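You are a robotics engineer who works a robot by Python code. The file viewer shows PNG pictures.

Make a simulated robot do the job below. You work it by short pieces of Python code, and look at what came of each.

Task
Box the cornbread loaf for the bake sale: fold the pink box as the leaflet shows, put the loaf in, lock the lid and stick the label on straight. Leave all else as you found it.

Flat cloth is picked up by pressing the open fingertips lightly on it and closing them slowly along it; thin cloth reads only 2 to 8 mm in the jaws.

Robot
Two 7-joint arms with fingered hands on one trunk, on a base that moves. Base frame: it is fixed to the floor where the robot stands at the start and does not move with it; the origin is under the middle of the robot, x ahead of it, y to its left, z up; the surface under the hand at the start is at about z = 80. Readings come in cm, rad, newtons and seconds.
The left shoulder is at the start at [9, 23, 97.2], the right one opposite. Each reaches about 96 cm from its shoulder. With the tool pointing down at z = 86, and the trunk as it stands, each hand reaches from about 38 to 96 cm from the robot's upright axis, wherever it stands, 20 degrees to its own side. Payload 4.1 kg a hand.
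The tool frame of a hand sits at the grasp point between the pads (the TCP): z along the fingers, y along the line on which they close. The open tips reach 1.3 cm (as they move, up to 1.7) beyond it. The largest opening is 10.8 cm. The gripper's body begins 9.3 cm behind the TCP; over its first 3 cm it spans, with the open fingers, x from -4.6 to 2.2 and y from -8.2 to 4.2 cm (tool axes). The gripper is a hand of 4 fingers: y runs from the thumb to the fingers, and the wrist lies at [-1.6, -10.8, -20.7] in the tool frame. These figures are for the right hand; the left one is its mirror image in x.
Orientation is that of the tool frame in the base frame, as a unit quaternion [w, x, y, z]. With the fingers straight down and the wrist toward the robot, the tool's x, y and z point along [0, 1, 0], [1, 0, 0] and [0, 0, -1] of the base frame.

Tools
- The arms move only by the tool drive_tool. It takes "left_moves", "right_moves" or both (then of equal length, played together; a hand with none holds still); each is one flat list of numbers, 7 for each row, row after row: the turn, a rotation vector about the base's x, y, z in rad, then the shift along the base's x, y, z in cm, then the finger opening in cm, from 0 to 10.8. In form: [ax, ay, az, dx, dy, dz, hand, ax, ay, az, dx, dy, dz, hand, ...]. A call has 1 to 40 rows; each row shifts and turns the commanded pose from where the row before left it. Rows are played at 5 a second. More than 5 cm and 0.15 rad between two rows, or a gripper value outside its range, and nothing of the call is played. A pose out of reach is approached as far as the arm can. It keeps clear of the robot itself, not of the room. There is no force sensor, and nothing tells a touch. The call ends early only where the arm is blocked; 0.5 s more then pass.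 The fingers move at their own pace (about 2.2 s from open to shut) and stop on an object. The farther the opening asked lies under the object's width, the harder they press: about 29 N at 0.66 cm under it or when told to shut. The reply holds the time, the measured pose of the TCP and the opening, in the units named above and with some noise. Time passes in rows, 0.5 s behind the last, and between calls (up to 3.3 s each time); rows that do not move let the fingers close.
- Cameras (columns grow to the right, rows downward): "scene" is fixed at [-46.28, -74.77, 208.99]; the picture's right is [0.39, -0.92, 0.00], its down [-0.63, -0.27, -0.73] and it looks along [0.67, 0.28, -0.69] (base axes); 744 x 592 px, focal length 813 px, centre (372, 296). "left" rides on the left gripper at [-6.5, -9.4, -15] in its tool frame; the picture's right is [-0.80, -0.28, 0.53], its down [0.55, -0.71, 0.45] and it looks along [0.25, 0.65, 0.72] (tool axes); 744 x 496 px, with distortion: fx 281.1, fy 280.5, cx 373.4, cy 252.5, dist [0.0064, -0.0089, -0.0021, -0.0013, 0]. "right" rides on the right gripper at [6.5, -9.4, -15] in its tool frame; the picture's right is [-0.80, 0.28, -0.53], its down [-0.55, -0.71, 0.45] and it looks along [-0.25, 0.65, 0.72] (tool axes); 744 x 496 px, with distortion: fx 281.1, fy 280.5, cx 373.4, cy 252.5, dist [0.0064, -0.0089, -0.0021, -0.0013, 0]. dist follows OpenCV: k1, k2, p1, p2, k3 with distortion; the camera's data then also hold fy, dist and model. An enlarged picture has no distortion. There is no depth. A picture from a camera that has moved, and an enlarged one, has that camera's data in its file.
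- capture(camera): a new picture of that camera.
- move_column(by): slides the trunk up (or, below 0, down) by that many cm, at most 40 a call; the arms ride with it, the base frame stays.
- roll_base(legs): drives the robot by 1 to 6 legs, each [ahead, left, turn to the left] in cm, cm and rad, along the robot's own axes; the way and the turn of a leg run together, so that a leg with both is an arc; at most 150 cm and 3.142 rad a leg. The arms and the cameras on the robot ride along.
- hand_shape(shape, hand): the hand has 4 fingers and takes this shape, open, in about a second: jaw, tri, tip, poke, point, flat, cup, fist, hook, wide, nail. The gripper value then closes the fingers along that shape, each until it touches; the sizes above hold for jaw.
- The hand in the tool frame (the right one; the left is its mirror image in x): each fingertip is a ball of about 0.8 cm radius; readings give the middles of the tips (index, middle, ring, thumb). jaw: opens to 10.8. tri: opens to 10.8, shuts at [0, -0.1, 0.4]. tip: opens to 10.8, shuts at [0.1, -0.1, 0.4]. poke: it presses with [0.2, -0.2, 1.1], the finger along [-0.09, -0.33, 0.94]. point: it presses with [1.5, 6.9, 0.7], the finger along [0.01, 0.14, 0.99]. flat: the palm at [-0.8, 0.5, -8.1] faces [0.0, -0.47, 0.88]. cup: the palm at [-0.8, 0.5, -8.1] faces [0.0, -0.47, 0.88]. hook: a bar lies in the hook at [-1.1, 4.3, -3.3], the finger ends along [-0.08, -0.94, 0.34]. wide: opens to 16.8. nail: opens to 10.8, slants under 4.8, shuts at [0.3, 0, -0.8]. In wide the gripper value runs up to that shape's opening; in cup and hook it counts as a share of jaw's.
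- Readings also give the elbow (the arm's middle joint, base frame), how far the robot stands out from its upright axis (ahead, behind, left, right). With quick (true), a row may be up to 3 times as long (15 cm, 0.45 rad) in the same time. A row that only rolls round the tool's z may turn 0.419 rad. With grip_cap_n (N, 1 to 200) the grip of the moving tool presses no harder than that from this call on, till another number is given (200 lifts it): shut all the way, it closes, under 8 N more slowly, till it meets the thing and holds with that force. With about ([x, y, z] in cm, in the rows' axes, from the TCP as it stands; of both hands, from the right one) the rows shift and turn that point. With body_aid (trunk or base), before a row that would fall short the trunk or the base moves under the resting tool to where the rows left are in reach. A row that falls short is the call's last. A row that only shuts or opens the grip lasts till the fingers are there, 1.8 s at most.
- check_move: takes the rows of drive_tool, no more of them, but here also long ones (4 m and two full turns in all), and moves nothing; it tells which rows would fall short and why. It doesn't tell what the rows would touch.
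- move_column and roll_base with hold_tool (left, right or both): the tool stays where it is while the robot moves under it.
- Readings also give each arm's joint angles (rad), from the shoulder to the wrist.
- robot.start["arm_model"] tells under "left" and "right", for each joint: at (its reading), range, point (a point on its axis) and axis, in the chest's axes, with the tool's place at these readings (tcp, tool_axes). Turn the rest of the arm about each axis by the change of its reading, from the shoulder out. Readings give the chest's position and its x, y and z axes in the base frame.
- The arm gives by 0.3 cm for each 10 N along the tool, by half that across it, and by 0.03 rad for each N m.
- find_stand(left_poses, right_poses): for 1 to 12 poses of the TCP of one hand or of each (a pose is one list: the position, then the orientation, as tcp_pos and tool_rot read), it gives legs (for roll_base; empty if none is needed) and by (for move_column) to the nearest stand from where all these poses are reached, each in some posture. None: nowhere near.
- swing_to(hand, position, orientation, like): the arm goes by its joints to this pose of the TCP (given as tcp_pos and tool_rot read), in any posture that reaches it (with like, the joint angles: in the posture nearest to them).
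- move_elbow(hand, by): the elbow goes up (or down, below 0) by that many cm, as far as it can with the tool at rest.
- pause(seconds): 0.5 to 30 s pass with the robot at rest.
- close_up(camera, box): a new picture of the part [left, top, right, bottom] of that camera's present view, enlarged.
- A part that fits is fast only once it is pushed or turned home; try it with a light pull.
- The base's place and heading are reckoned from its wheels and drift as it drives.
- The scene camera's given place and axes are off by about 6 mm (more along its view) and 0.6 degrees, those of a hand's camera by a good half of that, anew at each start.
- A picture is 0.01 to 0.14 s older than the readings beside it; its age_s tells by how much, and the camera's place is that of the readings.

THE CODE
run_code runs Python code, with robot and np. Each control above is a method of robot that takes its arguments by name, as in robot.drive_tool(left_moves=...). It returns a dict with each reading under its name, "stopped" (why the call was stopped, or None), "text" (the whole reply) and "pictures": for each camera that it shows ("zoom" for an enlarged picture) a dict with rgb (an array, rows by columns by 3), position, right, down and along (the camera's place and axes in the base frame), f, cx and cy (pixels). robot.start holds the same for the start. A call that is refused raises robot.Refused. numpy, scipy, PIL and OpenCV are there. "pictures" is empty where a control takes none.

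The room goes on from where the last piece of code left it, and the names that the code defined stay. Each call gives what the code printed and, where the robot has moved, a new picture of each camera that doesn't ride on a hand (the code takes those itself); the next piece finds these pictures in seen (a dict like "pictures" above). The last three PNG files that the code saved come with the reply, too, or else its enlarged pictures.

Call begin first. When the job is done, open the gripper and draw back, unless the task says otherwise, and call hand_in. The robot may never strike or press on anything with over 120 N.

Request:
begin()

```text
The code runs in /workdir/runs/start0.
t: 0.0
left_tcp_pos: [55.91, -6.16, 100.26]
left_tool_rot: [-0.001, 0.707, 0.707, 0.0]
left_opening: 10.78
left_shape: jaw
left_fingertips: [[-0.81, 6.07, 0.42], [0.97, 6.26, 0.39], [2.83, 6.23, 0.09], [0.69, -6.13, 0.23]]
left_joint angles: [1.96, 0.644, -1.11, 1.548, -1.751, 1.702, -1.838]
left_elbow: [42.57, 27.99, 114.75]
right_tcp_pos: [43.0, -52.06, 94.24]
right_tool_rot: [0.0, 0.707, 0.707, 0.0]
right_opening: 10.79
right_shape: jaw
right_fingertips: [[0.84, 6.1, 0.39], [-1.0, 6.17, 0.43], [-2.76, 6.14, 0.02], [-0.63, -6.13, 0.23]]
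right_joint angles: [0.443, 2.566, -0.878, 1.967, -0.382, 0.571, 2.581]
right_elbow: [-0.14, -47.07, 123.87]
trunk travel left (down, up): [-45.0, 49.0]
robot x, y, heading: [0.17, 0.02, -0.003]
stands out: [64.1, 28.9, 34.9, 64.9]
chest position: [0.24, -0.1, 94.31]
chest axes: [[1.0, 0.0, -0.0029], [0.0, 1.0, 0.0018], [0.0029, -0.0018, 1.0]]
at 0 s; pictures: scene
```

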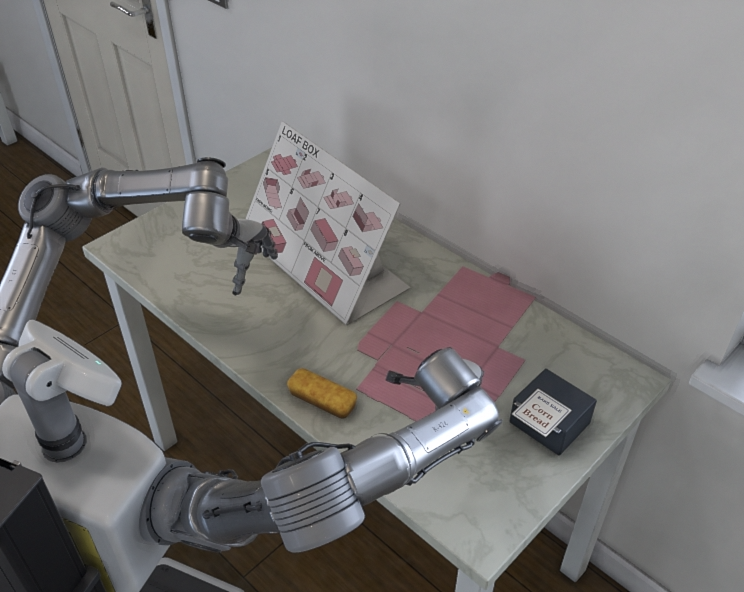

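```python
from PIL import Image
import json
print(robot.start.keys())
print(json.dumps(robot.start['arm_model'],default=str)[:3000])
def save(p,name):
    Image.fromarray(p['rgb']).save(name)
r=robot.close_up(camera='scene',box=[235,110,415,330])
print(r['text'])
save(r['pictures']['zoom'],'z1.png')
r=robot.capture(camera='left'); save(r['pictures']['left'],'l.png'); print({k:v for k,v in r['pictures']['left'].items() if k!='rgb'})
r=robot.capture(camera='right'); save(r['pictures']['right'],'r.png')
```

```text
dict_keys(['stopped', 'text', 't', 'left_tcp_pos', 'left_tool_rot', 'left_opening', 'left_shape', 'left_fingertips', 'left_joint angles', 'left_elbow', 'right_tcp_pos', 'right_tool_rot', 'right_opening', 'right_shape', 'right_fingertips', 'right_joint angles', 'right_elbow', 'trunk travel left (down, up)', 'robot x, y, heading', 'stands out', 'chest position', 'chest axes', 'pictures', 'arm_model'])
{"left": {"at": [1.96053, 0.64315, -1.11038, 1.54741, -1.74987, 1.70187, -1.83801], "range": [[-1.15192, 2.96706], [-0.40143, 2.56563], [-2.56563, 2.56563], [0.03491, 2.51327], [-2.86234, 2.86234], [-2.00713, 2.00713], [-3.00197, 3.00197]], "point": [[6.72, 16.74, 0.02], [8.73, 23.21, 2.88], [18.72, 25.7, 7.97], [42.37, 28.47, 20.66], [46.48, 19.13, 24.84], [44.38, -4.05, 26.99], [47.71, -4.06, 22.62]], "axis": [[0.0009, -0.9559, -0.2938], [-0.3826, -0.2718, 0.8831], [-0.8697, -0.2165, -0.4435], [0.4813, -0.1732, -0.8593], [-0.1296, 0.9555, -0.2651], [0.7674, 0.266, 0.5834], [-0.6056, 0.0019, 0.7957]], "slides": [false, false, false, false, false, false, false], "tcp": [55.3, -5.72, 6.35], "tool_axes": [[-0.0004, 1.0, -0.0027], [1.0, 0.0004, 0.0048], [0.0048, -0.0027, -1.0]]}, "right": {"at": [0.44401, 2.56476, -0.87808, 1.96646, -0.3824, 0.5702, 2.58117], "range": [[-1.15192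, 2.96706], [-0.40143, 2.56563], [-2.56563, 2.56563], [0.03491, 2.51327], [-2.86234, 2.86234], [-2.00713, 2.00713], [-3.00197, 3.00197]], "point": [[6.72, -16.4, 0.08], [7.66, -23.69, 0.3], [4.48, -30.15, 9.25], [-0.33, -46.95, 29.82], [9.11, -52.29, 27.82], [31.48, -53.23, 21.11], [34.81, -53.24, 16.74]], "axis": [[-0.0009, -0.9548, 0.2972], [-0.9018, -0.1277, -0.4128], [-0.2771, -0.5623, 0.7792], [0.4821, 0.6201, 0.6189], [0.8737, -0.2881, -0.392], [0.4231, 0.8476, 0.3202], [0.6059, -0.002, -0.7955]], "slides": [false, false, false, false, false, false, false], "tcp": [42.41, -51.66, 0.47], "tool_axes": [[0.0004, 1.0, -0.0022], [1.0, -0.0003, 0.0051], [0.0051, -0.0022, -1.0]]}}
2.69 times; it has an f, cx and cy of its own
{'position': array([ 46.46, -12.6 , 115.32]), 'right': array([-0.2827, -0.798 , -0.5323]), 'down': array([-0.7066,  0.5485, -0.4471]), 'along': array([ 0.6487,  0.2497, -0.7189]), 'f': 281.1, 'cx': 373.4, 'cy': 252.5, 'fy': 280.5, 'dist': array([ 0.0064, -0.0089, -0.0021, -0.0013,  0.    ]), 'model': 'radial', 'age_s': 0.027}
at 0 s; pictures: z1.png, l.png, r.png
```

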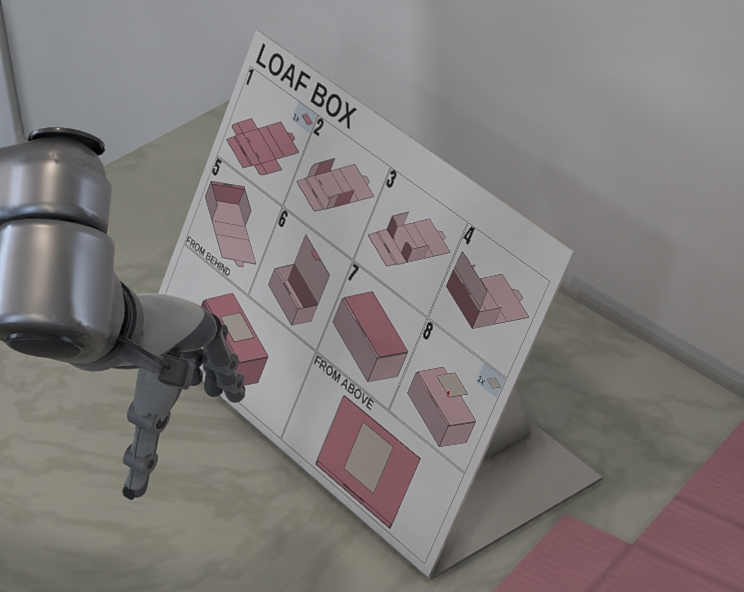

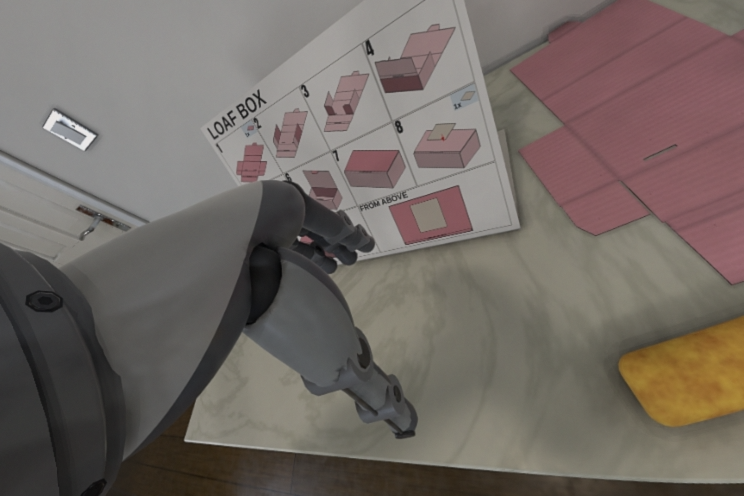

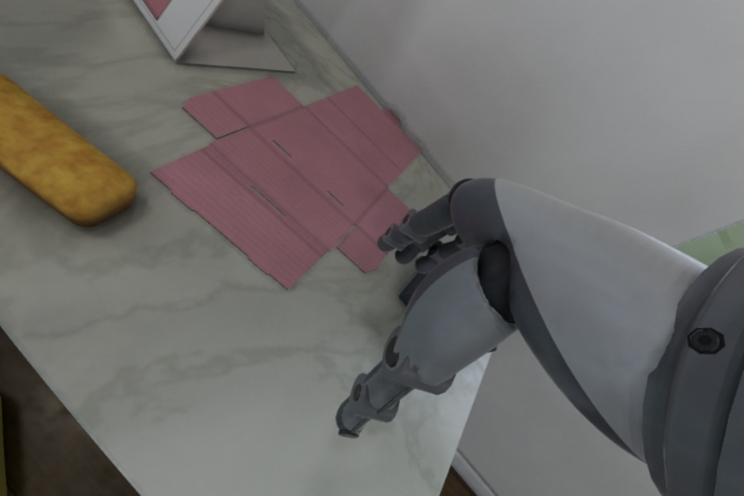

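```python
r=robot.close_up(camera='scene',box=[255,135,345,215]); save(r['pictures']['zoom'],'z1.png'); print(r['text'])
r=robot.close_up(camera='scene',box=[305,175,400,265]); save(r['pictures']['zoom'],'z2.png')
r=robot.close_up(camera='left',box=[280,0,500,170]); save(r['pictures']['zoom'],'z3.png')
```

```text
7.40 times; it has an f, cx and cy of its own
at 0 s; pictures: z1.png, z2.png, z3.png
```

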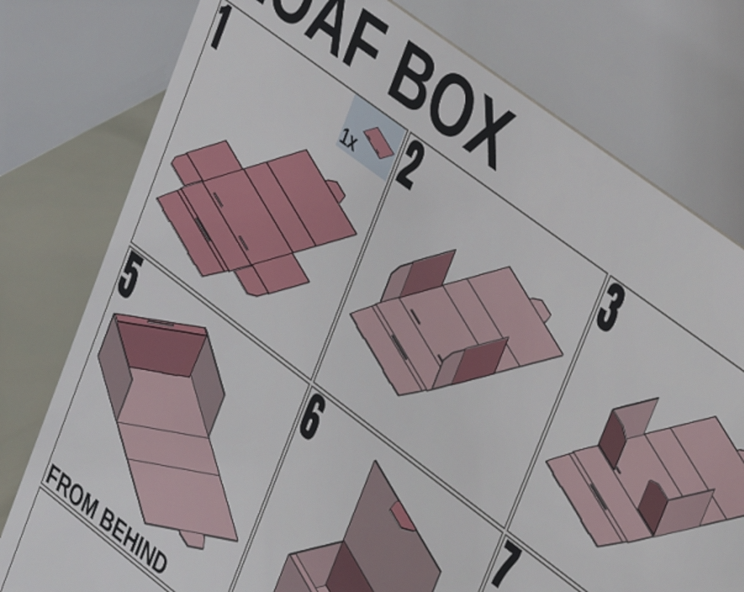

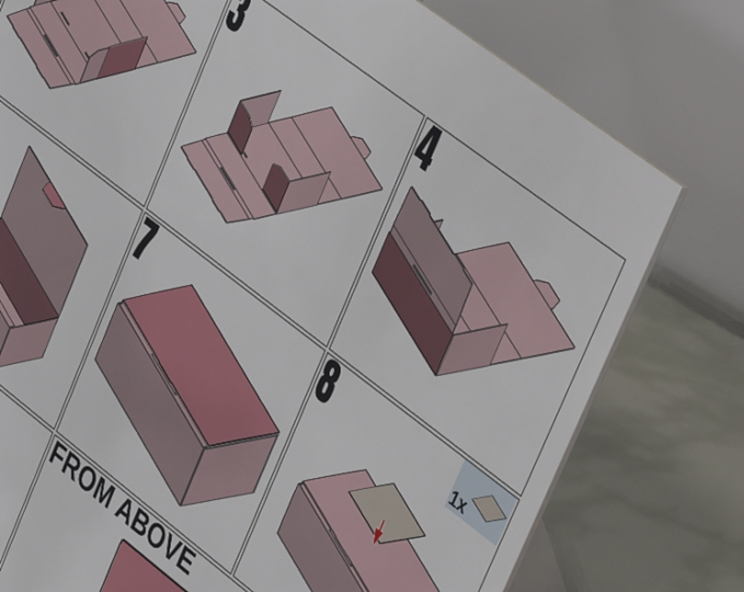

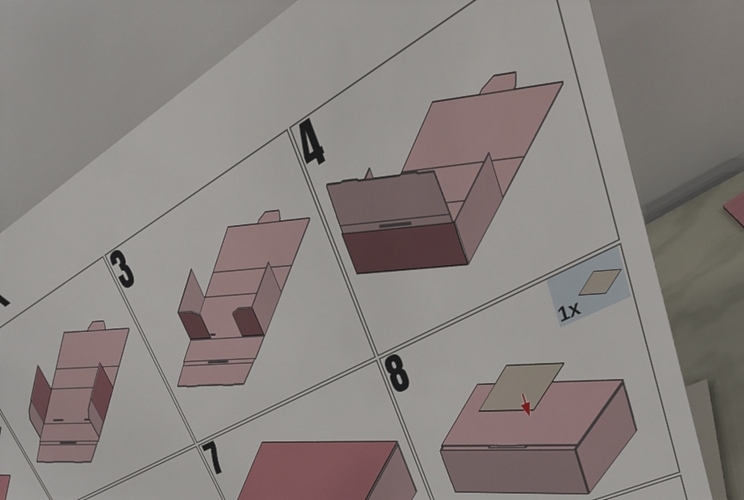

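```python
r=robot.close_up(camera='scene',box=[250,165,335,250]); save(r['pictures']['zoom'],'z1.png'); print(r['text'])
r=robot.close_up(camera='scene',box=[340,250,610,460]); save(r['pictures']['zoom'],'z2.png')
r=robot.close_up(camera='right',box=[130,50,450,300]); save(r['pictures']['zoom'],'z3.png')
```

```text
6.96 times; it has an f, cx and cy of its own
at 0 s; pictures: z1.png, z2.png, z3.png
```

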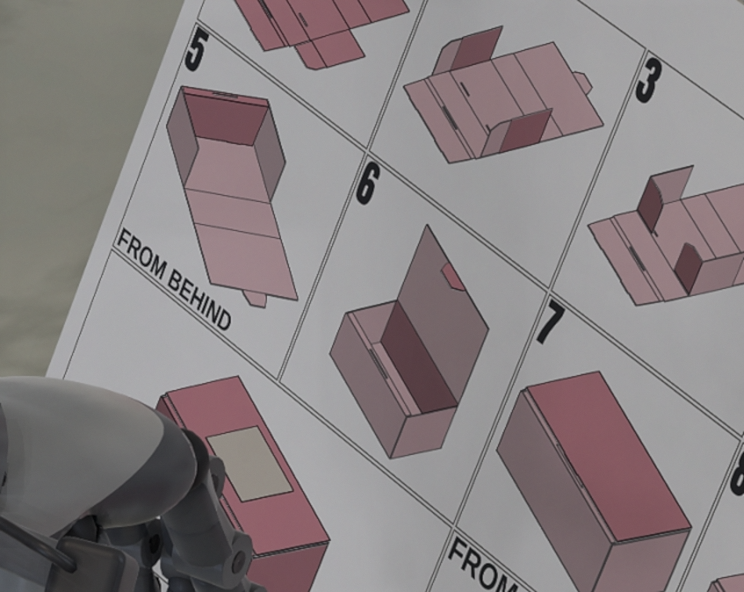

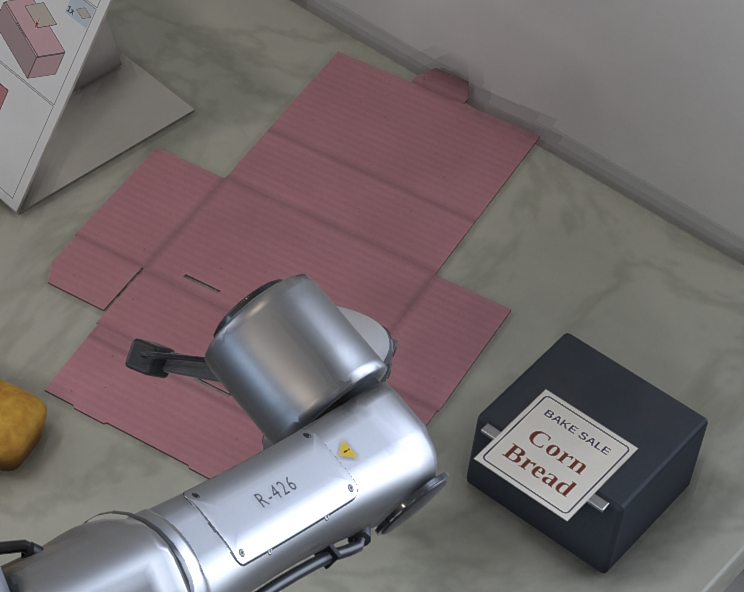

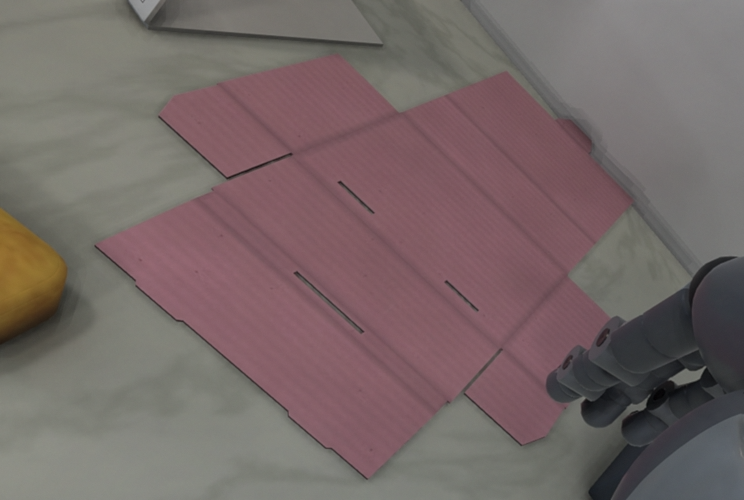

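```python
import cv2
from scipy.spatial.transform import Rotation as Rot
from PIL import ImageDraw
def proj(p,X):
    X=np.asarray(X,float); d=X-p['position']
    x=d@p['right']; y=d@p['down']; z=d@p['along']
    z=np.where(z<1e-3,1e-3,z)
    x=x/z;y=y/z
    if p.get('dist') is not None:
        k1,k2,p1,p2,k3=p['dist']; r2=x*x+y*y
        rad=1+k1*r2+k2*r2*r2+k3*r2**3
        bad=r2>4
        x,y=x*rad+2*p1*x*y+p2*(r2+2*x*x), y*rad+p1*(r2+2*y*y)+2*p2*x*y
        x=np.where(bad,100,x)
    return np.stack([p['cx']+p['f']*x,p['cy']+p.get('fy',p['f'])*y],-1)
def ray(p,u,v):
    x=(u-p['cx'])/p['f']; y=(v-p['cy'])/p.get('fy',p['f'])
    if p.get('dist') is not None:
        K=np.array([[p['f'],0,p['cx']],[0,p['fy'],p['cy']],[0,0,1]])
        x,y=cv2.undistortPoints(np.array([[[u,v]]],float),K,np.array(p['dist'],float))[0,0]
    d=p['along']+x*p['right']+y*p['down']
    return d/np.linalg.norm(d)
def onz(p,u,v,z=80):
    d=ray(p,u,v); return p['position']+d*(z-p['position'][2])/d[2]
def tri(obs):
    A=np.zeros((3,3));b=np.zeros(3)
    for p,u,v in obs:
        d=ray(p,u,v);M=np.eye(3)-np.outer(d,d);A+=M;b+=M@p['position']
    X=np.linalg.solve(A,b)
    return X,[np.round(np.linalg.norm(np.cross(X-p['position'],ray(p,u,v))),2) for p,u,v in obs]
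def ortho(p,x0,x1,y0,y1,z=80,s=12,grid=5,name=None):
    # x up, y to left
    H=int((x1-x0)*s);W=int((y1-y0)*s)
    vv,uu=np.mgrid[0:H,0:W]
    X=np.stack([x1-vv/s,y1-uu/s,np.full(vv.shape,z)],-1)
    uv=proj(p,X).astype(np.float32)
    im=cv2.remap(p['rgb'],uv[...,0],uv[...,1],cv2.INTER_CUBIC)
    im=Image.fromarray(im);d=ImageDraw.Draw(im,'RGBA')
    if grid:
        for x in np.arange(np.ceil(x0/grid)*grid,x1,grid):
            d.line([(0,(x1-x)*s),(W,(x1-x)*s)],fill=(0,255,255,70)); d.text((2,(x1-x)*s),'%g'%x,fill=(255,255,0))
        for y in np.arange(np.ceil(y0/grid)*grid,y1,grid):
            d.line([((y1-y)*s,0),((y1-y)*s,H)],fill=(0,255,255,70)); d.text(((y1-y)*s+2,2),'%g'%y,fill=(255,255,0))
    if name: im.save(name)
    return im
S0=robot.capture(camera='scene')['pictures']['scene']
R0=robot.capture(camera='right')['pictures']['right']
L0=robot.capture(camera='left')['pictures']['left']
ortho(S0,20,100,-80,20,name='o1.png',s=10)
ortho(R0,20,100,-80,20,name='o2.png',s=10)
ortho(L0,20,100,-80,20,name='o3.png',s=10)
```

```text
at 0 s; pictures: o1.png, o2.png, o3.png
```

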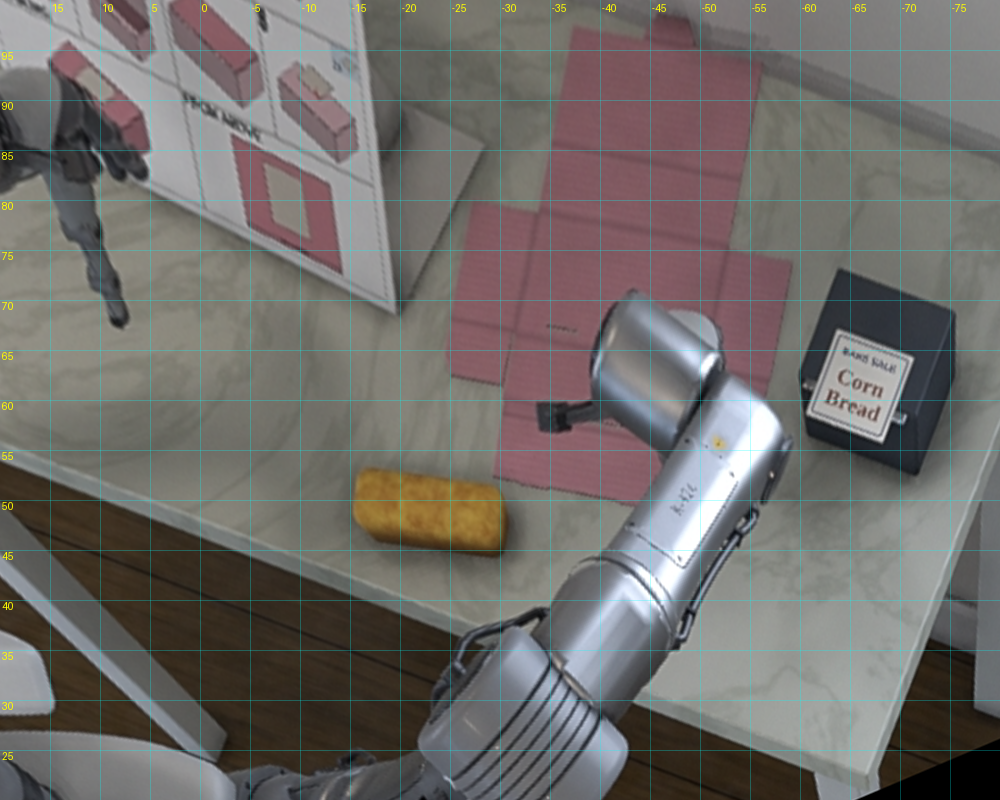

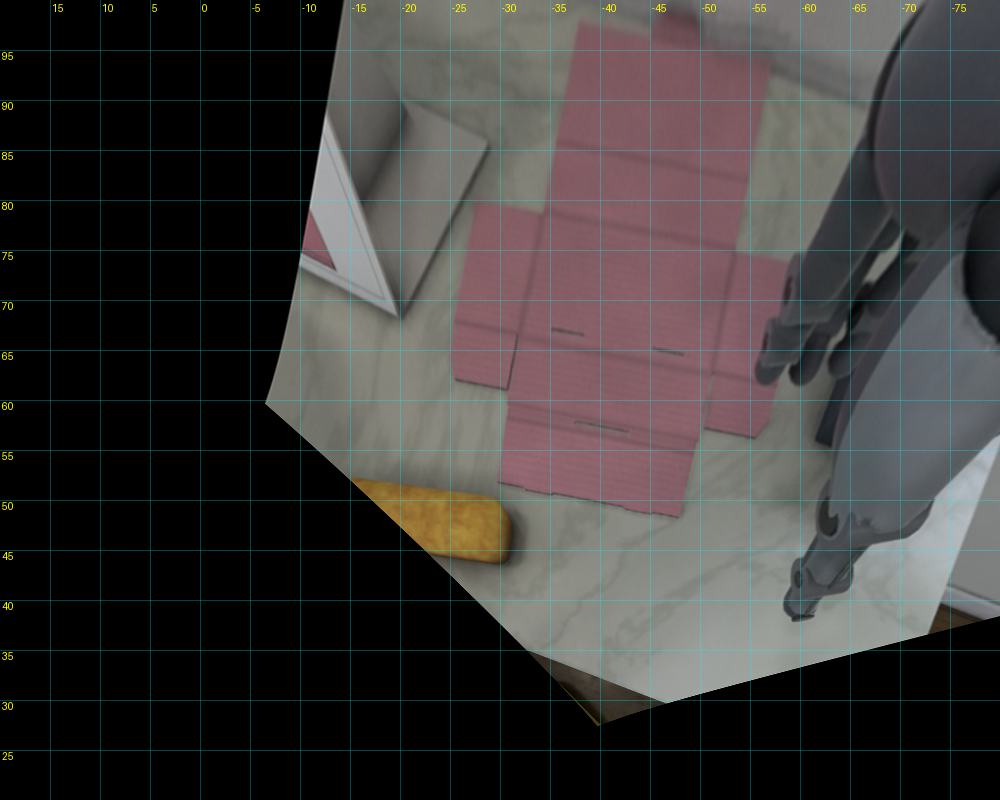

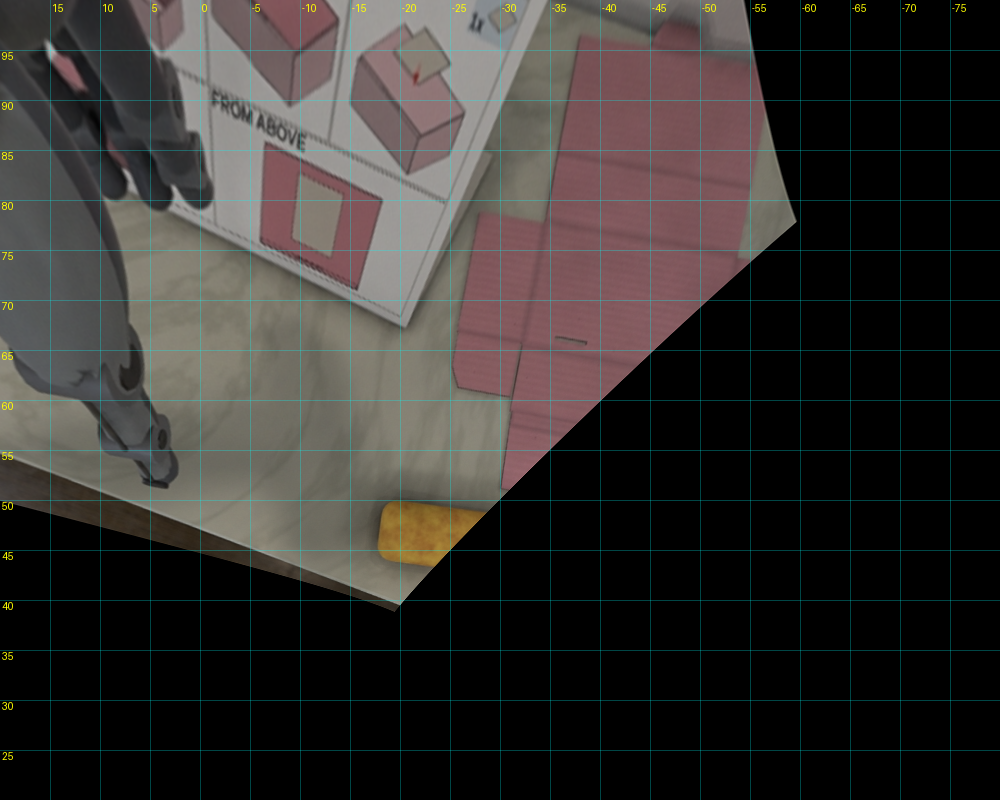

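```python
import time
for n,uv in dict(FL=(83,248),FR=(488,584),BR=(671,376)).items(): print(n,onz(S0,*uv).round(1))
r=robot.close_up(camera='scene',box=[440,520,540,592]); z=r['pictures']['zoom']; save(z,'z1.png')
r=robot.close_up(camera='scene',box=[495,355,615,465]); z=r['pictures']['zoom']; save(z,'z2.png'); ZD0=z
r=robot.close_up(camera='scene',box=[440,245,560,335]); z=r['pictures']['zoom']; save(z,'z3.png')
print(r['text'])
print([m for m in dir(robot) if not m.startswith('_')])
```

```text
FL [67.3 50.7 80. ]
FR [ 22.1 -66.9  80. ]
BR [ 81.3 -88.5  80. ]
6.20 times; it has an f, cx and cy of its own
['Refused', 'start']
at 0 s; pictures: z1.png, z2.png, z3.png
```

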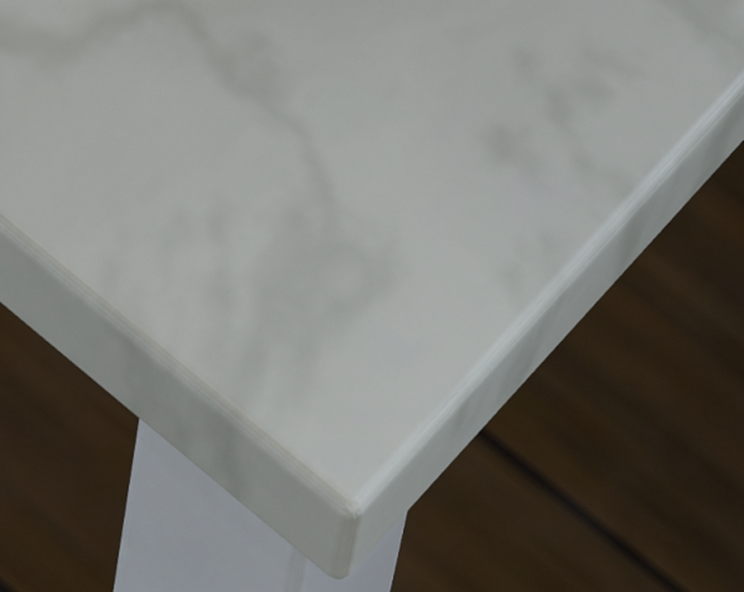

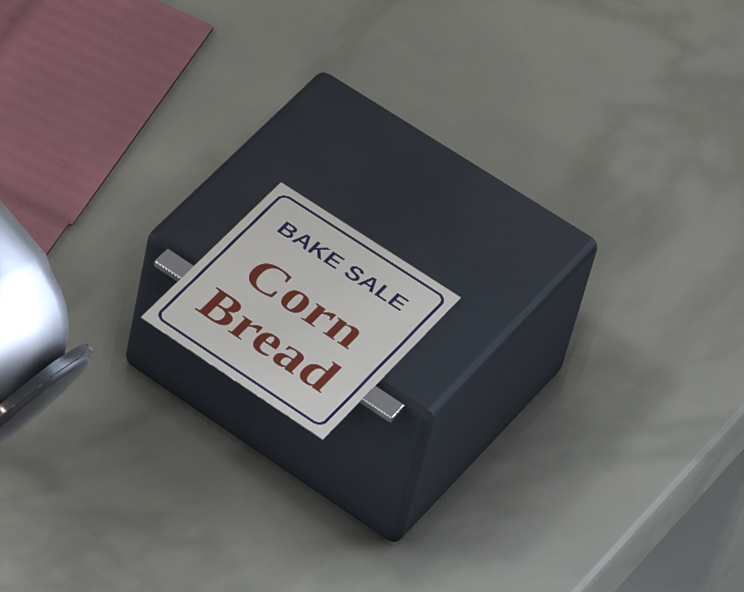

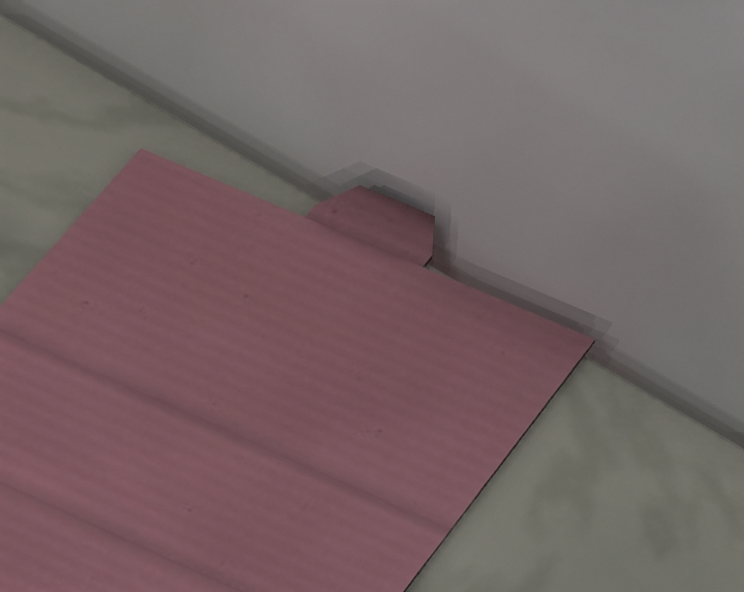

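```python
r=robot.move_column(by=14); print(r['text'])
r=robot.roll_base(legs=[[0,0,-0.361],[0,-15,0]]); print(r['text'])
```

```text
t: 2.3
left_tcp_pos: [55.83, -6.09, 114.17]
left_tool_rot: [-0.001, 0.707, 0.707, 0.0]
left_opening: 10.78
left_shape: jaw
left_fingertips: [[-0.81, 6.07, 0.42], [0.97, 6.26, 0.39], [2.83, 6.23, 0.09], [0.69, -6.13, 0.23]]
left_joint angles: [1.962, 0.642, -1.108, 1.546, -1.749, 1.705, -1.838]
left_elbow: [42.77, 28.25, 128.66]
right_tcp_pos: [43.03, -52.09, 108.19]
right_tool_rot: [-0.002, 0.707, 0.707, 0.0]
right_opening: 10.79
right_shape: jaw
right_fingertips: [[0.84, 6.1, 0.39], [-1.0, 6.17, 0.43], [-2.76, 6.14, 0.02], [-0.63, -6.13, 0.23]]
right_joint angles: [0.443, 2.567, -0.878, 1.967, -0.379, 0.572, 2.58]
right_elbow: [-0.23, -47.32, 137.91]
trunk travel left (down, up): [-59.0, 35.0]
robot x, y, heading: [0.17, 0.02, -0.003]
stands out: [64.1, 28.9, 34.8, 64.9]
chest position: [0.33, -0.23, 108.23]
chest axes: [[1.0, 0.0, -0.0031], [0.0, 1.0, 0.002], [0.0031, -0.002, 1.0]]
t: 5.5
left_tcp_pos: [44.74, -39.53, 114.3]
left_tool_rot: [-0.001, 0.823, 0.568, 0.0]
left_opening: 10.78
left_shape: jaw
left_fingertips: [[-0.81, 6.07, 0.42], [0.97, 6.26, 0.39], [2.83, 6.23, 0.09], [0.69, -6.13, 0.23]]
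left_joint angles: [1.962, 0.644, -1.108, 1.546, -1.749, 1.705, -1.841]
left_elbow: [44.47, -3.14, 128.9]
right_tcp_pos: [16.4, -77.85, 108.46]
right_tool_rot: [-0.001, 0.823, 0.568, 0.0]
right_opening: 10.79
right_shape: jaw
right_fingertips: [[0.84, 6.1, 0.39], [-1.0, 6.17, 0.43], [-2.76, 6.14, 0.02], [-0.63, -6.13, 0.23]]
right_joint angles: [0.443, 2.567, -0.876, 1.965, -0.379, 0.574, 2.58]
right_elbow: [-22.12, -58.46, 138.05]
trunk travel left (down, up): [-58.9, 35.1]
robot x, y, heading: [-5.38, -14.58, -0.366]
stands out: [64.1, 28.9, 35.0, 64.8]
chest position: [-5.22, -14.43, 108.15]
chest axes: [[0.9351, -0.3545, -0.0029], [0.3545, 0.9351, 0.0013], [0.0022, -0.0022, 1.0]]
at 5 s; pictures: scene
```

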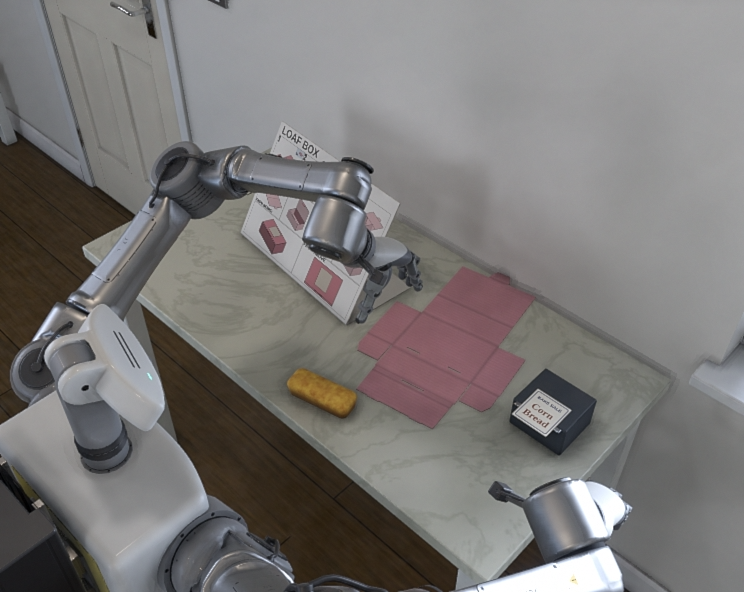

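```python
TH=np.radians(-20.7)
RW=Rot.from_euler('z',TH).as_matrix()   # W->base
OW=RW@np.array([44.4,-15,0.])
def toW(X): return (np.asarray(X,float)-OW)@RW
def toB(X): return np.asarray(X,float)@RW.T+OW
def picW(p):
    q=dict(p); q['position']=toW(p['position'])
    for k in('right','down','along'): q[k]=np.asarray(p[k])@RW
    return q
ST={}
def upd(r):
    for k,v in r.items():
        if k not in('pictures',): ST[k]=v
    return r
upd(r)
def q2R(q): return Rot.from_quat([q[1],q[2],q[3],q[0]]).as_matrix()
def R2q(R):
    q=Rot.from_matrix(R).as_quat(); return [q[3],q[0],q[1],q[2]]
def pose(h): return toW(ST[h+'_tcp_pos']), RW.T@q2R(ST[h+'_tool_rot'])
def cap(c,name=None):
    r=robot.capture(camera=c); p=picW(r['pictures'][c])
    if name: save(p,name)
    return p
def zoom(c,box,name=None):
    r=robot.close_up(camera=c,box=[int(b) for b in box]); p=picW(r['pictures']['zoom'])
    if name: save(p,name)
    return p
def zoomat(c,X,half,name=None,base=None):
    p=base if base is not None else cap(c)
    u,v=proj(p,X); H,Wd=p['rgb'].shape[:2]
    hw=half; hh=half*H/Wd
    u=min(max(u,hw),Wd-hw); v=min(max(v,hh),H-hh)
    return zoom(c,[u-hw,v-hh,u+hw,v+hh],name)
RDOWN=np.array([[0,1,0],[1,0,0],[0,0,-1.]])
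def RZ(d): return Rot.from_euler('z',d,degrees=True).as_matrix()
def RY(d): return Rot.from_euler('y',d,degrees=True).as_matrix()
def RX(d): return Rot.from_euler('x',d,degrees=True).as_matrix()
print(type(ST['left_tool_rot']),ST['left_tool_rot'],ST['left_tcp_pos'])
print(pose('left'),pose('right'))
S1=cap('scene'); 
Z=zoom('scene',[345,255,545,435],'z1.png')
ortho(Z,5,70,-24,24,name='o1.png',s=16)
L1=cap('left','l.png')
print({k:v for k,v in Z.items() if k!='rgb'})
```

```text
<class 'list'> [-0.001, 0.823, 0.568, 0.0] [44.74, -39.53, 114.3]
(array([ 11.42462651,  -6.16363803, 114.3       ]), array([[ 0.00133414,  0.99999776, -0.00164456],
       [ 0.99999846, -0.00133227,  0.00113825],
       [ 0.00113605, -0.00164608, -0.999998  ]])) (array([ -1.54070131, -52.02733036, 108.46      ]), array([[ 0.00133414,  0.99999776, -0.00164456],
       [ 0.99999846, -0.00133227,  0.00113825],
       [ 0.00113605, -0.00164608, -0.999998  ]]))
{'position': array([-61.26303568, -71.30196596, 208.99      ]), 'right': array([ 0.69085158, -0.72297361,  0.        ]), 'down': array([-0.49676035, -0.47473956, -0.7265    ]), 'along': array([ 0.52517992,  0.50194119, -0.6872    ]), 'f': 2674.7, 'cx': 131.9, 'cy': 134.8, 'age_s': 0.038}
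at 5 s; pictures: z1.png, o1.png, l.png
```

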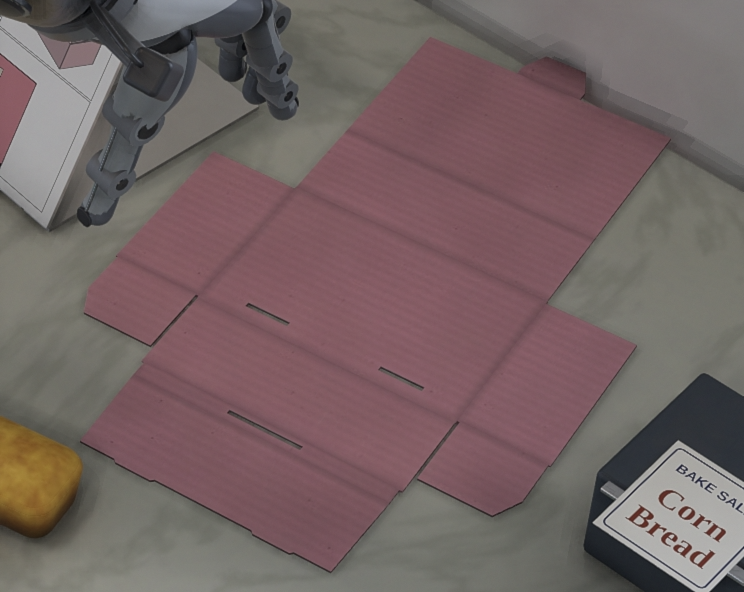

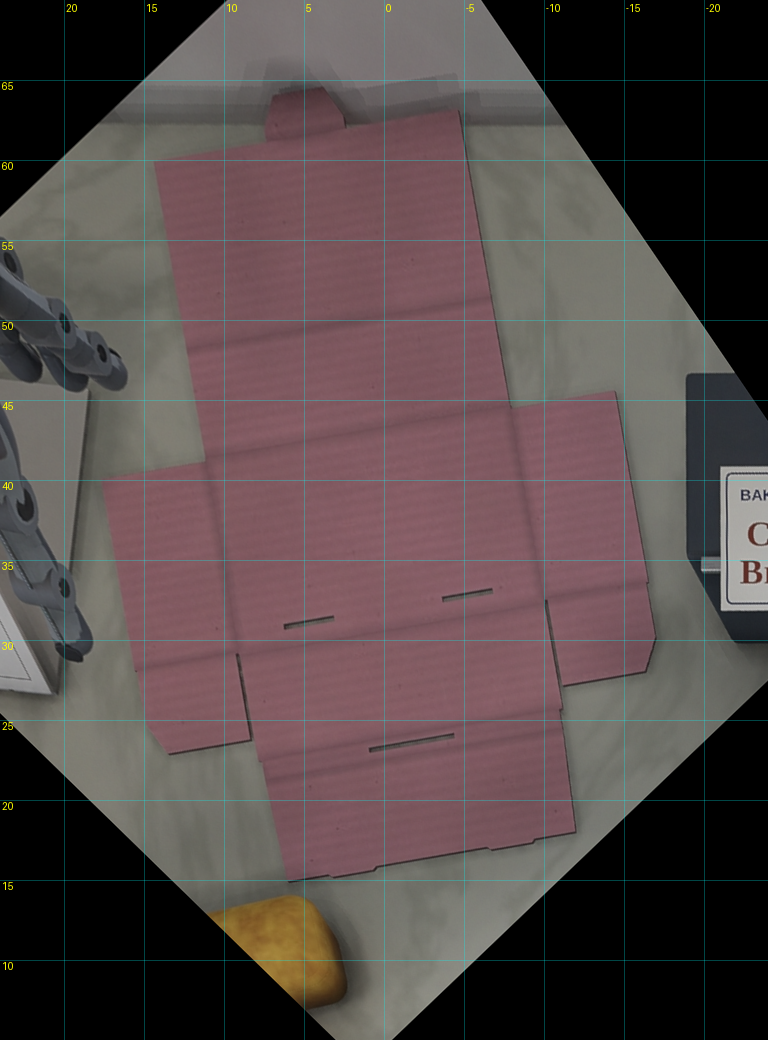

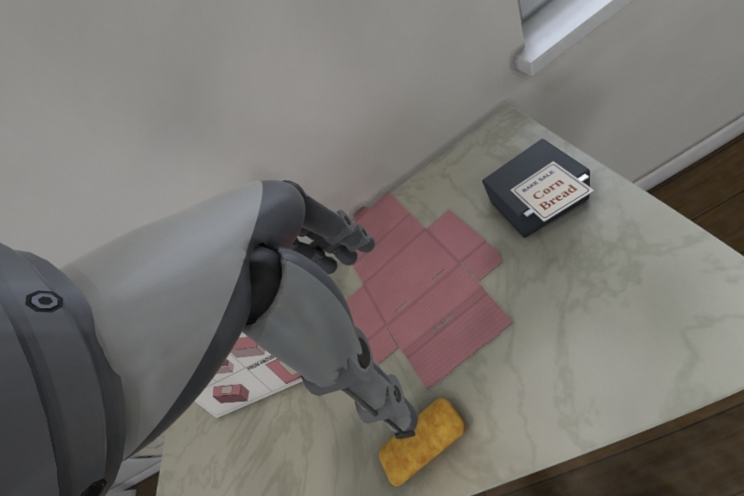

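```python
CMD={}
def sync(h=None):
    for hh in ([h] if h else ['left','right']):
        p,R=pose(hh); o=CMD[hh][2] if hh in CMD else 10.8
        CMD[hh]=[p,R,o]
sync()
def brief():
    for h in('left','right'):
        p,R=pose(h); e=p-CMD[h][0]; er=Rot.from_matrix(R@CMD[h][1].T).as_rotvec()
        print(h,'tcp',p.round(2),'err',e.round(2),'rot err',np.degrees(er).round(1),'open',ST[h+'_opening'],ST[h+'_shape'],'q',np.round(ST[h+'_joint angles'],2),'elb',toW(ST[h+'_elbow']).round(0))
def mkrows(wp,step,astep,cmd):
    # wp: dict hand-> list of (pos,R,open) ; None entries keep
    n=len(next(iter(wp.values()))); rows={h:[] for h in wp}; states={h:[] for h in wp}
    cur={h:list(cmd[h]) for h in wp}
    for i in range(n):
        N=1; tg={}
        for h in wp:
            w=wp[h][i]
            if w is None: w=(None,None,None)
            p=cur[h][0] if w[0] is None else np.asarray(w[0],float); R=cur[h][1] if w[1] is None else w[1]
            o=cur[h][2] if len(w)<3 or w[2] is None else w[2]
            rv=Rot.from_matrix(R@cur[h][1].T).as_rotvec(); tg[h]=(p,R,o,rv)
            N=max(N,int(np.ceil(np.linalg.norm(p-cur[h][0])/step-1e-6)),int(np.ceil(np.linalg.norm(rv)/astep-1e-6)))
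        for h in wp:
            p,R,o,rv=tg[h]; dp=(p-cur[h][0])/N
            for k in range(N):
                ok=cur[h][2]+(o-cur[h][2])*(k+1)/N
                rows[h].append(list(RW@rv/N)+list(RW@dp)+[float(ok)])
                states[h].append([cur[h][0]+dp*(k+1),Rot.from_rotvec(rv*(k+1)/N).as_matrix()@cur[h][1],ok])
            cur[h]=[p,R,o]
    return rows,states
def go(left=None,right=None,step=3.0,astep=0.12,quiet=False,**kw):
    wp={}
    if left is not None: wp['left']=left if isinstance(left,list) else [left]
    if right is not None: wp['right']=right if isinstance(right,list) else [right]
    rows,states=mkrows(wp,step,astep,CMD)
    n=len(next(iter(rows.values())))
    for i in range(0,n,40):
        a={h+'_moves':[float(x) for r_ in rows[h][i:i+40] for x in r_] for h in rows}
        r=upd(robot.drive_tool(**a,**kw))
        for h in rows: CMD[h]=list(states[h][min(i+40,n)-1])
        if r['stopped']:
            print('STOPPED',r['stopped']); brief(); 
            for h in rows: sync(h)
            return False
    if not quiet: brief()
    return True
def chk(left=None,right=None):
    wp={}
    if left is not None: wp['left']=left if isinstance(left,list) else [left]
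    if right is not None: wp['right']=right if isinstance(right,list) else [right]
    rows,_=mkrows(wp,100,1.0,CMD)
    r=robot.check_move(**{h+'_moves':[float(x) for r_ in rows[h] for x in r_] for h in rows})
    print(r['text']); return r
def shape(h,s):
    r=upd(robot.hand_shape(shape=s,hand=h)); CMD[h][2]=16.8 if s=='wide' else 10.8
    print(h,s,ST[h+'_opening'],ST[h+'_fingertips'])
def tips(h):
    p,R=pose(h); return np.array(ST[h+'_fingertips'])@R.T+p
AM=robot.start['arm_model']
def fk_chest(h,q):
    m=AM[h]; T=np.eye(4); pts=[]
    for i in range(7):
        a=np.array(m['axis'][i]);a=a/np.linalg.norm(a);p=np.array(m['point'][i])
        pts.append(T[:3,:3]@p+T[:3,3])
        Ti=np.eye(4);Ti[:3,:3]=Rot.from_rotvec(a*(q[i]-m['at'][i])).as_matrix();Ti[:3,3]=p-Ti[:3,:3]@p
        T=T@Ti
    return T[:3,:3]@np.array(m['tcp'])+T[:3,3],T[:3,:3]@np.array(m['tool_axes']).T,np.array(pts)
def fk(h,q):
    p,R,pts=fk_chest(h,q); C=np.array(ST['chest axes']).T; c=np.array(ST['chest position'])
    return toW(C@p+c),RW.T@C@R,toW(pts@C.T+c)
for h in('left','right'): print(fk(h,ST[h+'_joint angles'])[0],pose(h)[0])
chk(left=([12,18,104],RDOWN),right=([12,-14,104],RDOWN))
```

```text
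[ 11.10070026  -6.07590341 114.50399478] [ 11.42462651  -6.16363803 114.3       ]
[ -1.83562586 -52.01830516 108.56142994] [ -1.54070131 -52.02733036 108.46      ]
right hand would fall short: row 1 (row 1: joint 2, 7 at its end (1 is at the shoulder); short by 29.6 cm and 0.017 rad; another posture of the arm reaches the last pose; with body_aid the robot looks for a place from which the rows are in reach)
left fingertips at the last pose, as now bent (base frame): [[59.1, -20.1, 103.7], [59.9, -18.3, 103.7], [60.5, -16.7, 104.1], [48.3, -14.3, 103.9]]
right fingertips at the last pose, as now bent (base frame): [[48.4, -48.4, 103.6], [47.8, -50.2, 103.6], [47.2, -51.9, 104.0], [36.4, -45.6, 103.8]]
at 5 s; pictures: scene
```

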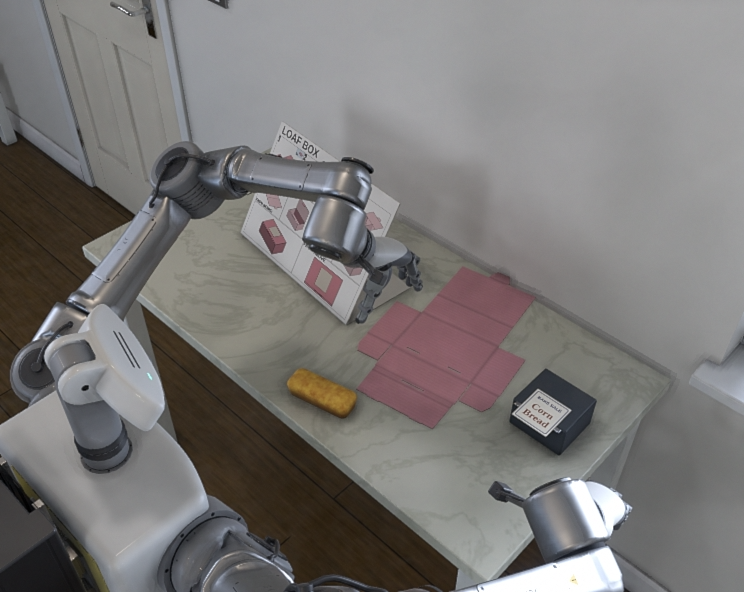

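```python
from scipy.optimize import least_squares
def fk_fast(h,q,C,c):
    p,R,pts=fk_chest(h,q); return C@p+c,C@R,pts@C.T+c
def chestW(dz=0,dxy=(0,0)):
    return RW.T@np.array(ST['chest axes']).T, toW(ST['chest position'])+np.array([dxy[0],dxy[1],dz])
def ik(h,p,R,q0,dz=0,dxy=(0,0),w=0.3):
    C,c=chestW(dz,dxy); rg=np.array(AM[h]['range']); mid=rg.mean(1); half=(rg[:,1]-rg[:,0])/2
    def f(q):
        pp,RR,_=fk_fast(h,q,C,c)
        return np.r_[pp-p,30*Rot.from_matrix(RR@R.T).as_rotvec(),w*((q-mid)/half)**3]
    s=least_squares(f,np.clip(q0,rg[:,0]+1e-3,rg[:,1]-1e-3),bounds=(rg[:,0],rg[:,1]),max_nfev=60)
    e=np.linalg.norm(s.fun[:6]); mg=np.minimum(s.x-rg[:,0],rg[:,1]-s.x).min()
    return s.x,e,mg,fk_fast(h,s.x,C,c)[2]
def iks(h,p,R,n=14,dz=0,dxy=(0,0),show=True):
    rg=np.array(AM[h]['range']); rs=np.random.RandomState(0); out=[]
    for i in range(n):
        q,e,mg,pts=ik(h,np.array(p,float),R,rs.uniform(rg[:,0],rg[:,1])*0.8,dz,dxy)
        if e<0.3 and not any(np.abs(q-o[0]).max()<0.4 for o in out): out.append((q,e,mg,pts))
    out.sort(key=lambda o:-o[2])
    if show:
        for q,e,mg,pts in out: print(h,q.round(2),'margin %.2f'%mg,'elbow',pts[3].round(0),'wrist',pts[5].round(0))
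    return out
t=time.time()
a=iks('right',[15,-12,100],RDOWN); b=iks('left',[15,12,100],RDOWN)
print()
a=iks('right',[20,-12,83],RDOWN); 
print(); a=iks('right',[20,-12,83],RZ(60)@RDOWN)
print(time.time()-t)
```

```text
right [ 1.88  1.08 -1.55  1.88 -1.77  1.22 -1.86] margin 0.63 elbow [ -7. -44. 127.] wrist [  4. -14. 121.]
right [ 1.77  1.1  -1.51  2.27  1.17 -1.33  1.64] margin 0.24 elbow [ -7. -46. 124.] wrist [  4. -14. 121.]
left [ 1.88  1.09 -1.54  1.89 -1.77  1.22 -1.87] margin 0.63 elbow [ -8.  44. 127.] wrist [  4.  14. 121.]
left [ 1.64  1.1  -1.36  2.27  1.15 -1.42  1.6 ] margin 0.24 elbow [ -6.  46. 120.] wrist [  4.  14. 121.]

right [ 1.6   0.92 -1.62  1.76 -2.09  1.06 -1.74] margin 0.75 elbow [ -2. -42. 117.] wrist [  9. -14. 104.]
right [ 1.08  0.84 -1.16  2.07  0.68 -1.48  1.42] margin 0.45 elbow [ -5. -45. 100.] wrist [  9. -14. 104.]
right [ 0.81  0.58 -0.76  2.02  0.47 -1.73  1.08] margin 0.28 elbow [ -7. -39.  88.] wrist [  9. -14. 104.]
right [ 0.66  0.2  -0.42  1.94  0.13 -1.88  0.64] margin 0.13 elbow [-11. -27.  80.] wrist [  9. -14. 104.]
right [ 0.65 -0.36  0.42  2.    2.75  1.79  2.78] margin 0.04 elbow [-15.  -9.  80.] wrist [  9. -14. 104.]

right [ 0.84  0.74 -0.65  1.9   1.19 -1.31 -0.  ] margin 0.61 elbow [ -8. -44.  92.] wrist [ 16. -22. 104.]
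right [ 1.1   0.96 -1.08  1.92  1.34 -0.95  0.11] margin 0.59 elbow [ -7. -48. 103.] wrist [ 16. -22. 104.]
right [ 1.66  1.   -2.    1.57 -0.78  0.41  2.45] margin 0.55 elbow [ -4. -44. 119.] wrist [ 16. -22. 104.]
right [ 2.03 -0.31  2.41  1.52 -1.14 -1.44 -1.92] margin 0.09 elbow [ -5.  -0. 117.] wrist [ 16. -22. 104.]
16.076831579208374
at 5 s; pictures: none, as the robot has not moved
```

```python
def swing(h,p,R,like=None):
    kw={} if like is None else dict(like=[float(x) for x in like])
    r=upd(robot.swing_to(hand=h,position=[float(x) for x in toB(p)],orientation=[float(x) for x in R2q(RW@R)],**kw))
    if r['stopped']: print('STOPPED',r['stopped']); sync(h)
    else: CMD[h][0]=np.array(p,float); CMD[h][1]=R
    brief()
go(left=([6,28,114],RDOWN))
q,e,mg,pts=ik('right',np.array([10,-22,108.]),RZ(45)@RDOWN,np.array([1.1,0.96,-1.08,1.92,1.2,-1.1,0.5])); print(q.round(2),e,mg)
swing('right',[10,-22,108.],RZ(45)@RDOWN,q)
```

```text
left tcp [  5.88  27.96 114.26] err [-0.12 -0.04  0.26] rot err [ 0.1  0.1 -0.1] open 10.78 jaw q [ 1.61  1.55 -0.89  1.96 -1.53  1.57 -2.31] elb [-21.  56. 123.]
right tcp [ -1.53 -52.03 108.44] err [ 0.01 -0.01 -0.02] rot err [0. 0. 0.] open 10.79 jaw q [ 0.44  2.56 -0.88  1.96 -0.38  0.57  2.58] elb [-44. -47. 138.]
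[ 1.46  1.48 -0.94  2.22  1.78 -1.13  0.39] 0.002137058479127178 0.2912290843242604
left tcp [  5.86  27.99 114.28] err [-0.14 -0.01  0.28] rot err [ 0. -0.  0.] open 10.78 jaw q [ 1.64  1.56 -0.92  1.96 -1.52  1.56 -2.31] elb [-21.  56. 123.]
right tcp [ 10.17 -21.96 107.99] err [ 0.17  0.04 -0.01] rot err [0.  0.1 0. ] open 10.8 jaw q [ 1.45  1.47 -0.9   2.23  1.78 -1.16  0.4 ] elb [-18. -56. 120.]
at 13 s; pictures: scene
```

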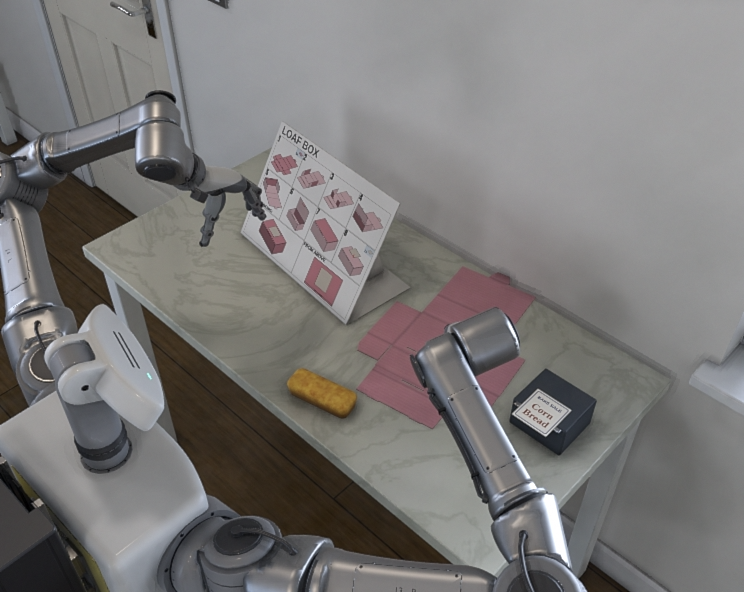

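```python
Z=zoom('scene',[232,112,412,332],'z1.png')
src=np.float32([[258,30],[573,251],[430,579],[152,308]])
# corners from the full picture
S=cap('scene')
cs=[(282.3,122.3),(399.7,204),(346.5,323.5),(241,233)]
def sub(box,W=1800,H=1500):
    z=zoom('scene',box)
    pts=np.float32([proj(z,S['position']+100*ray(S,*c)) for c in cs])
    M=cv2.getPerspectiveTransform(pts,np.float32([[0,0],[W,0],[W,H],[0,H]]))
    return cv2.warpPerspective(z['rgb'],M,(W,H),flags=cv2.INTER_CUBIC),cv2.warpPerspective(np.ones(z['rgb'].shape[:2],np.uint8),M,(W,H),flags=cv2.INTER_NEAREST)
out=np.zeros((1500,1800,3),np.uint8)
for box in([235,115,355,210],[290,150,410,245],[235,190,355,285],[285,232,405,327]):
    im,m=sub(box); m=cv2.erode(m,np.ones((9,9),np.uint8)); out[m>0]=im[m>0]
Image.fromarray(out).resize((1440,1200),Image.LANCZOS).save('leaf.png')
```

```text
at 13 s; pictures: z1.png, leaf.png
```

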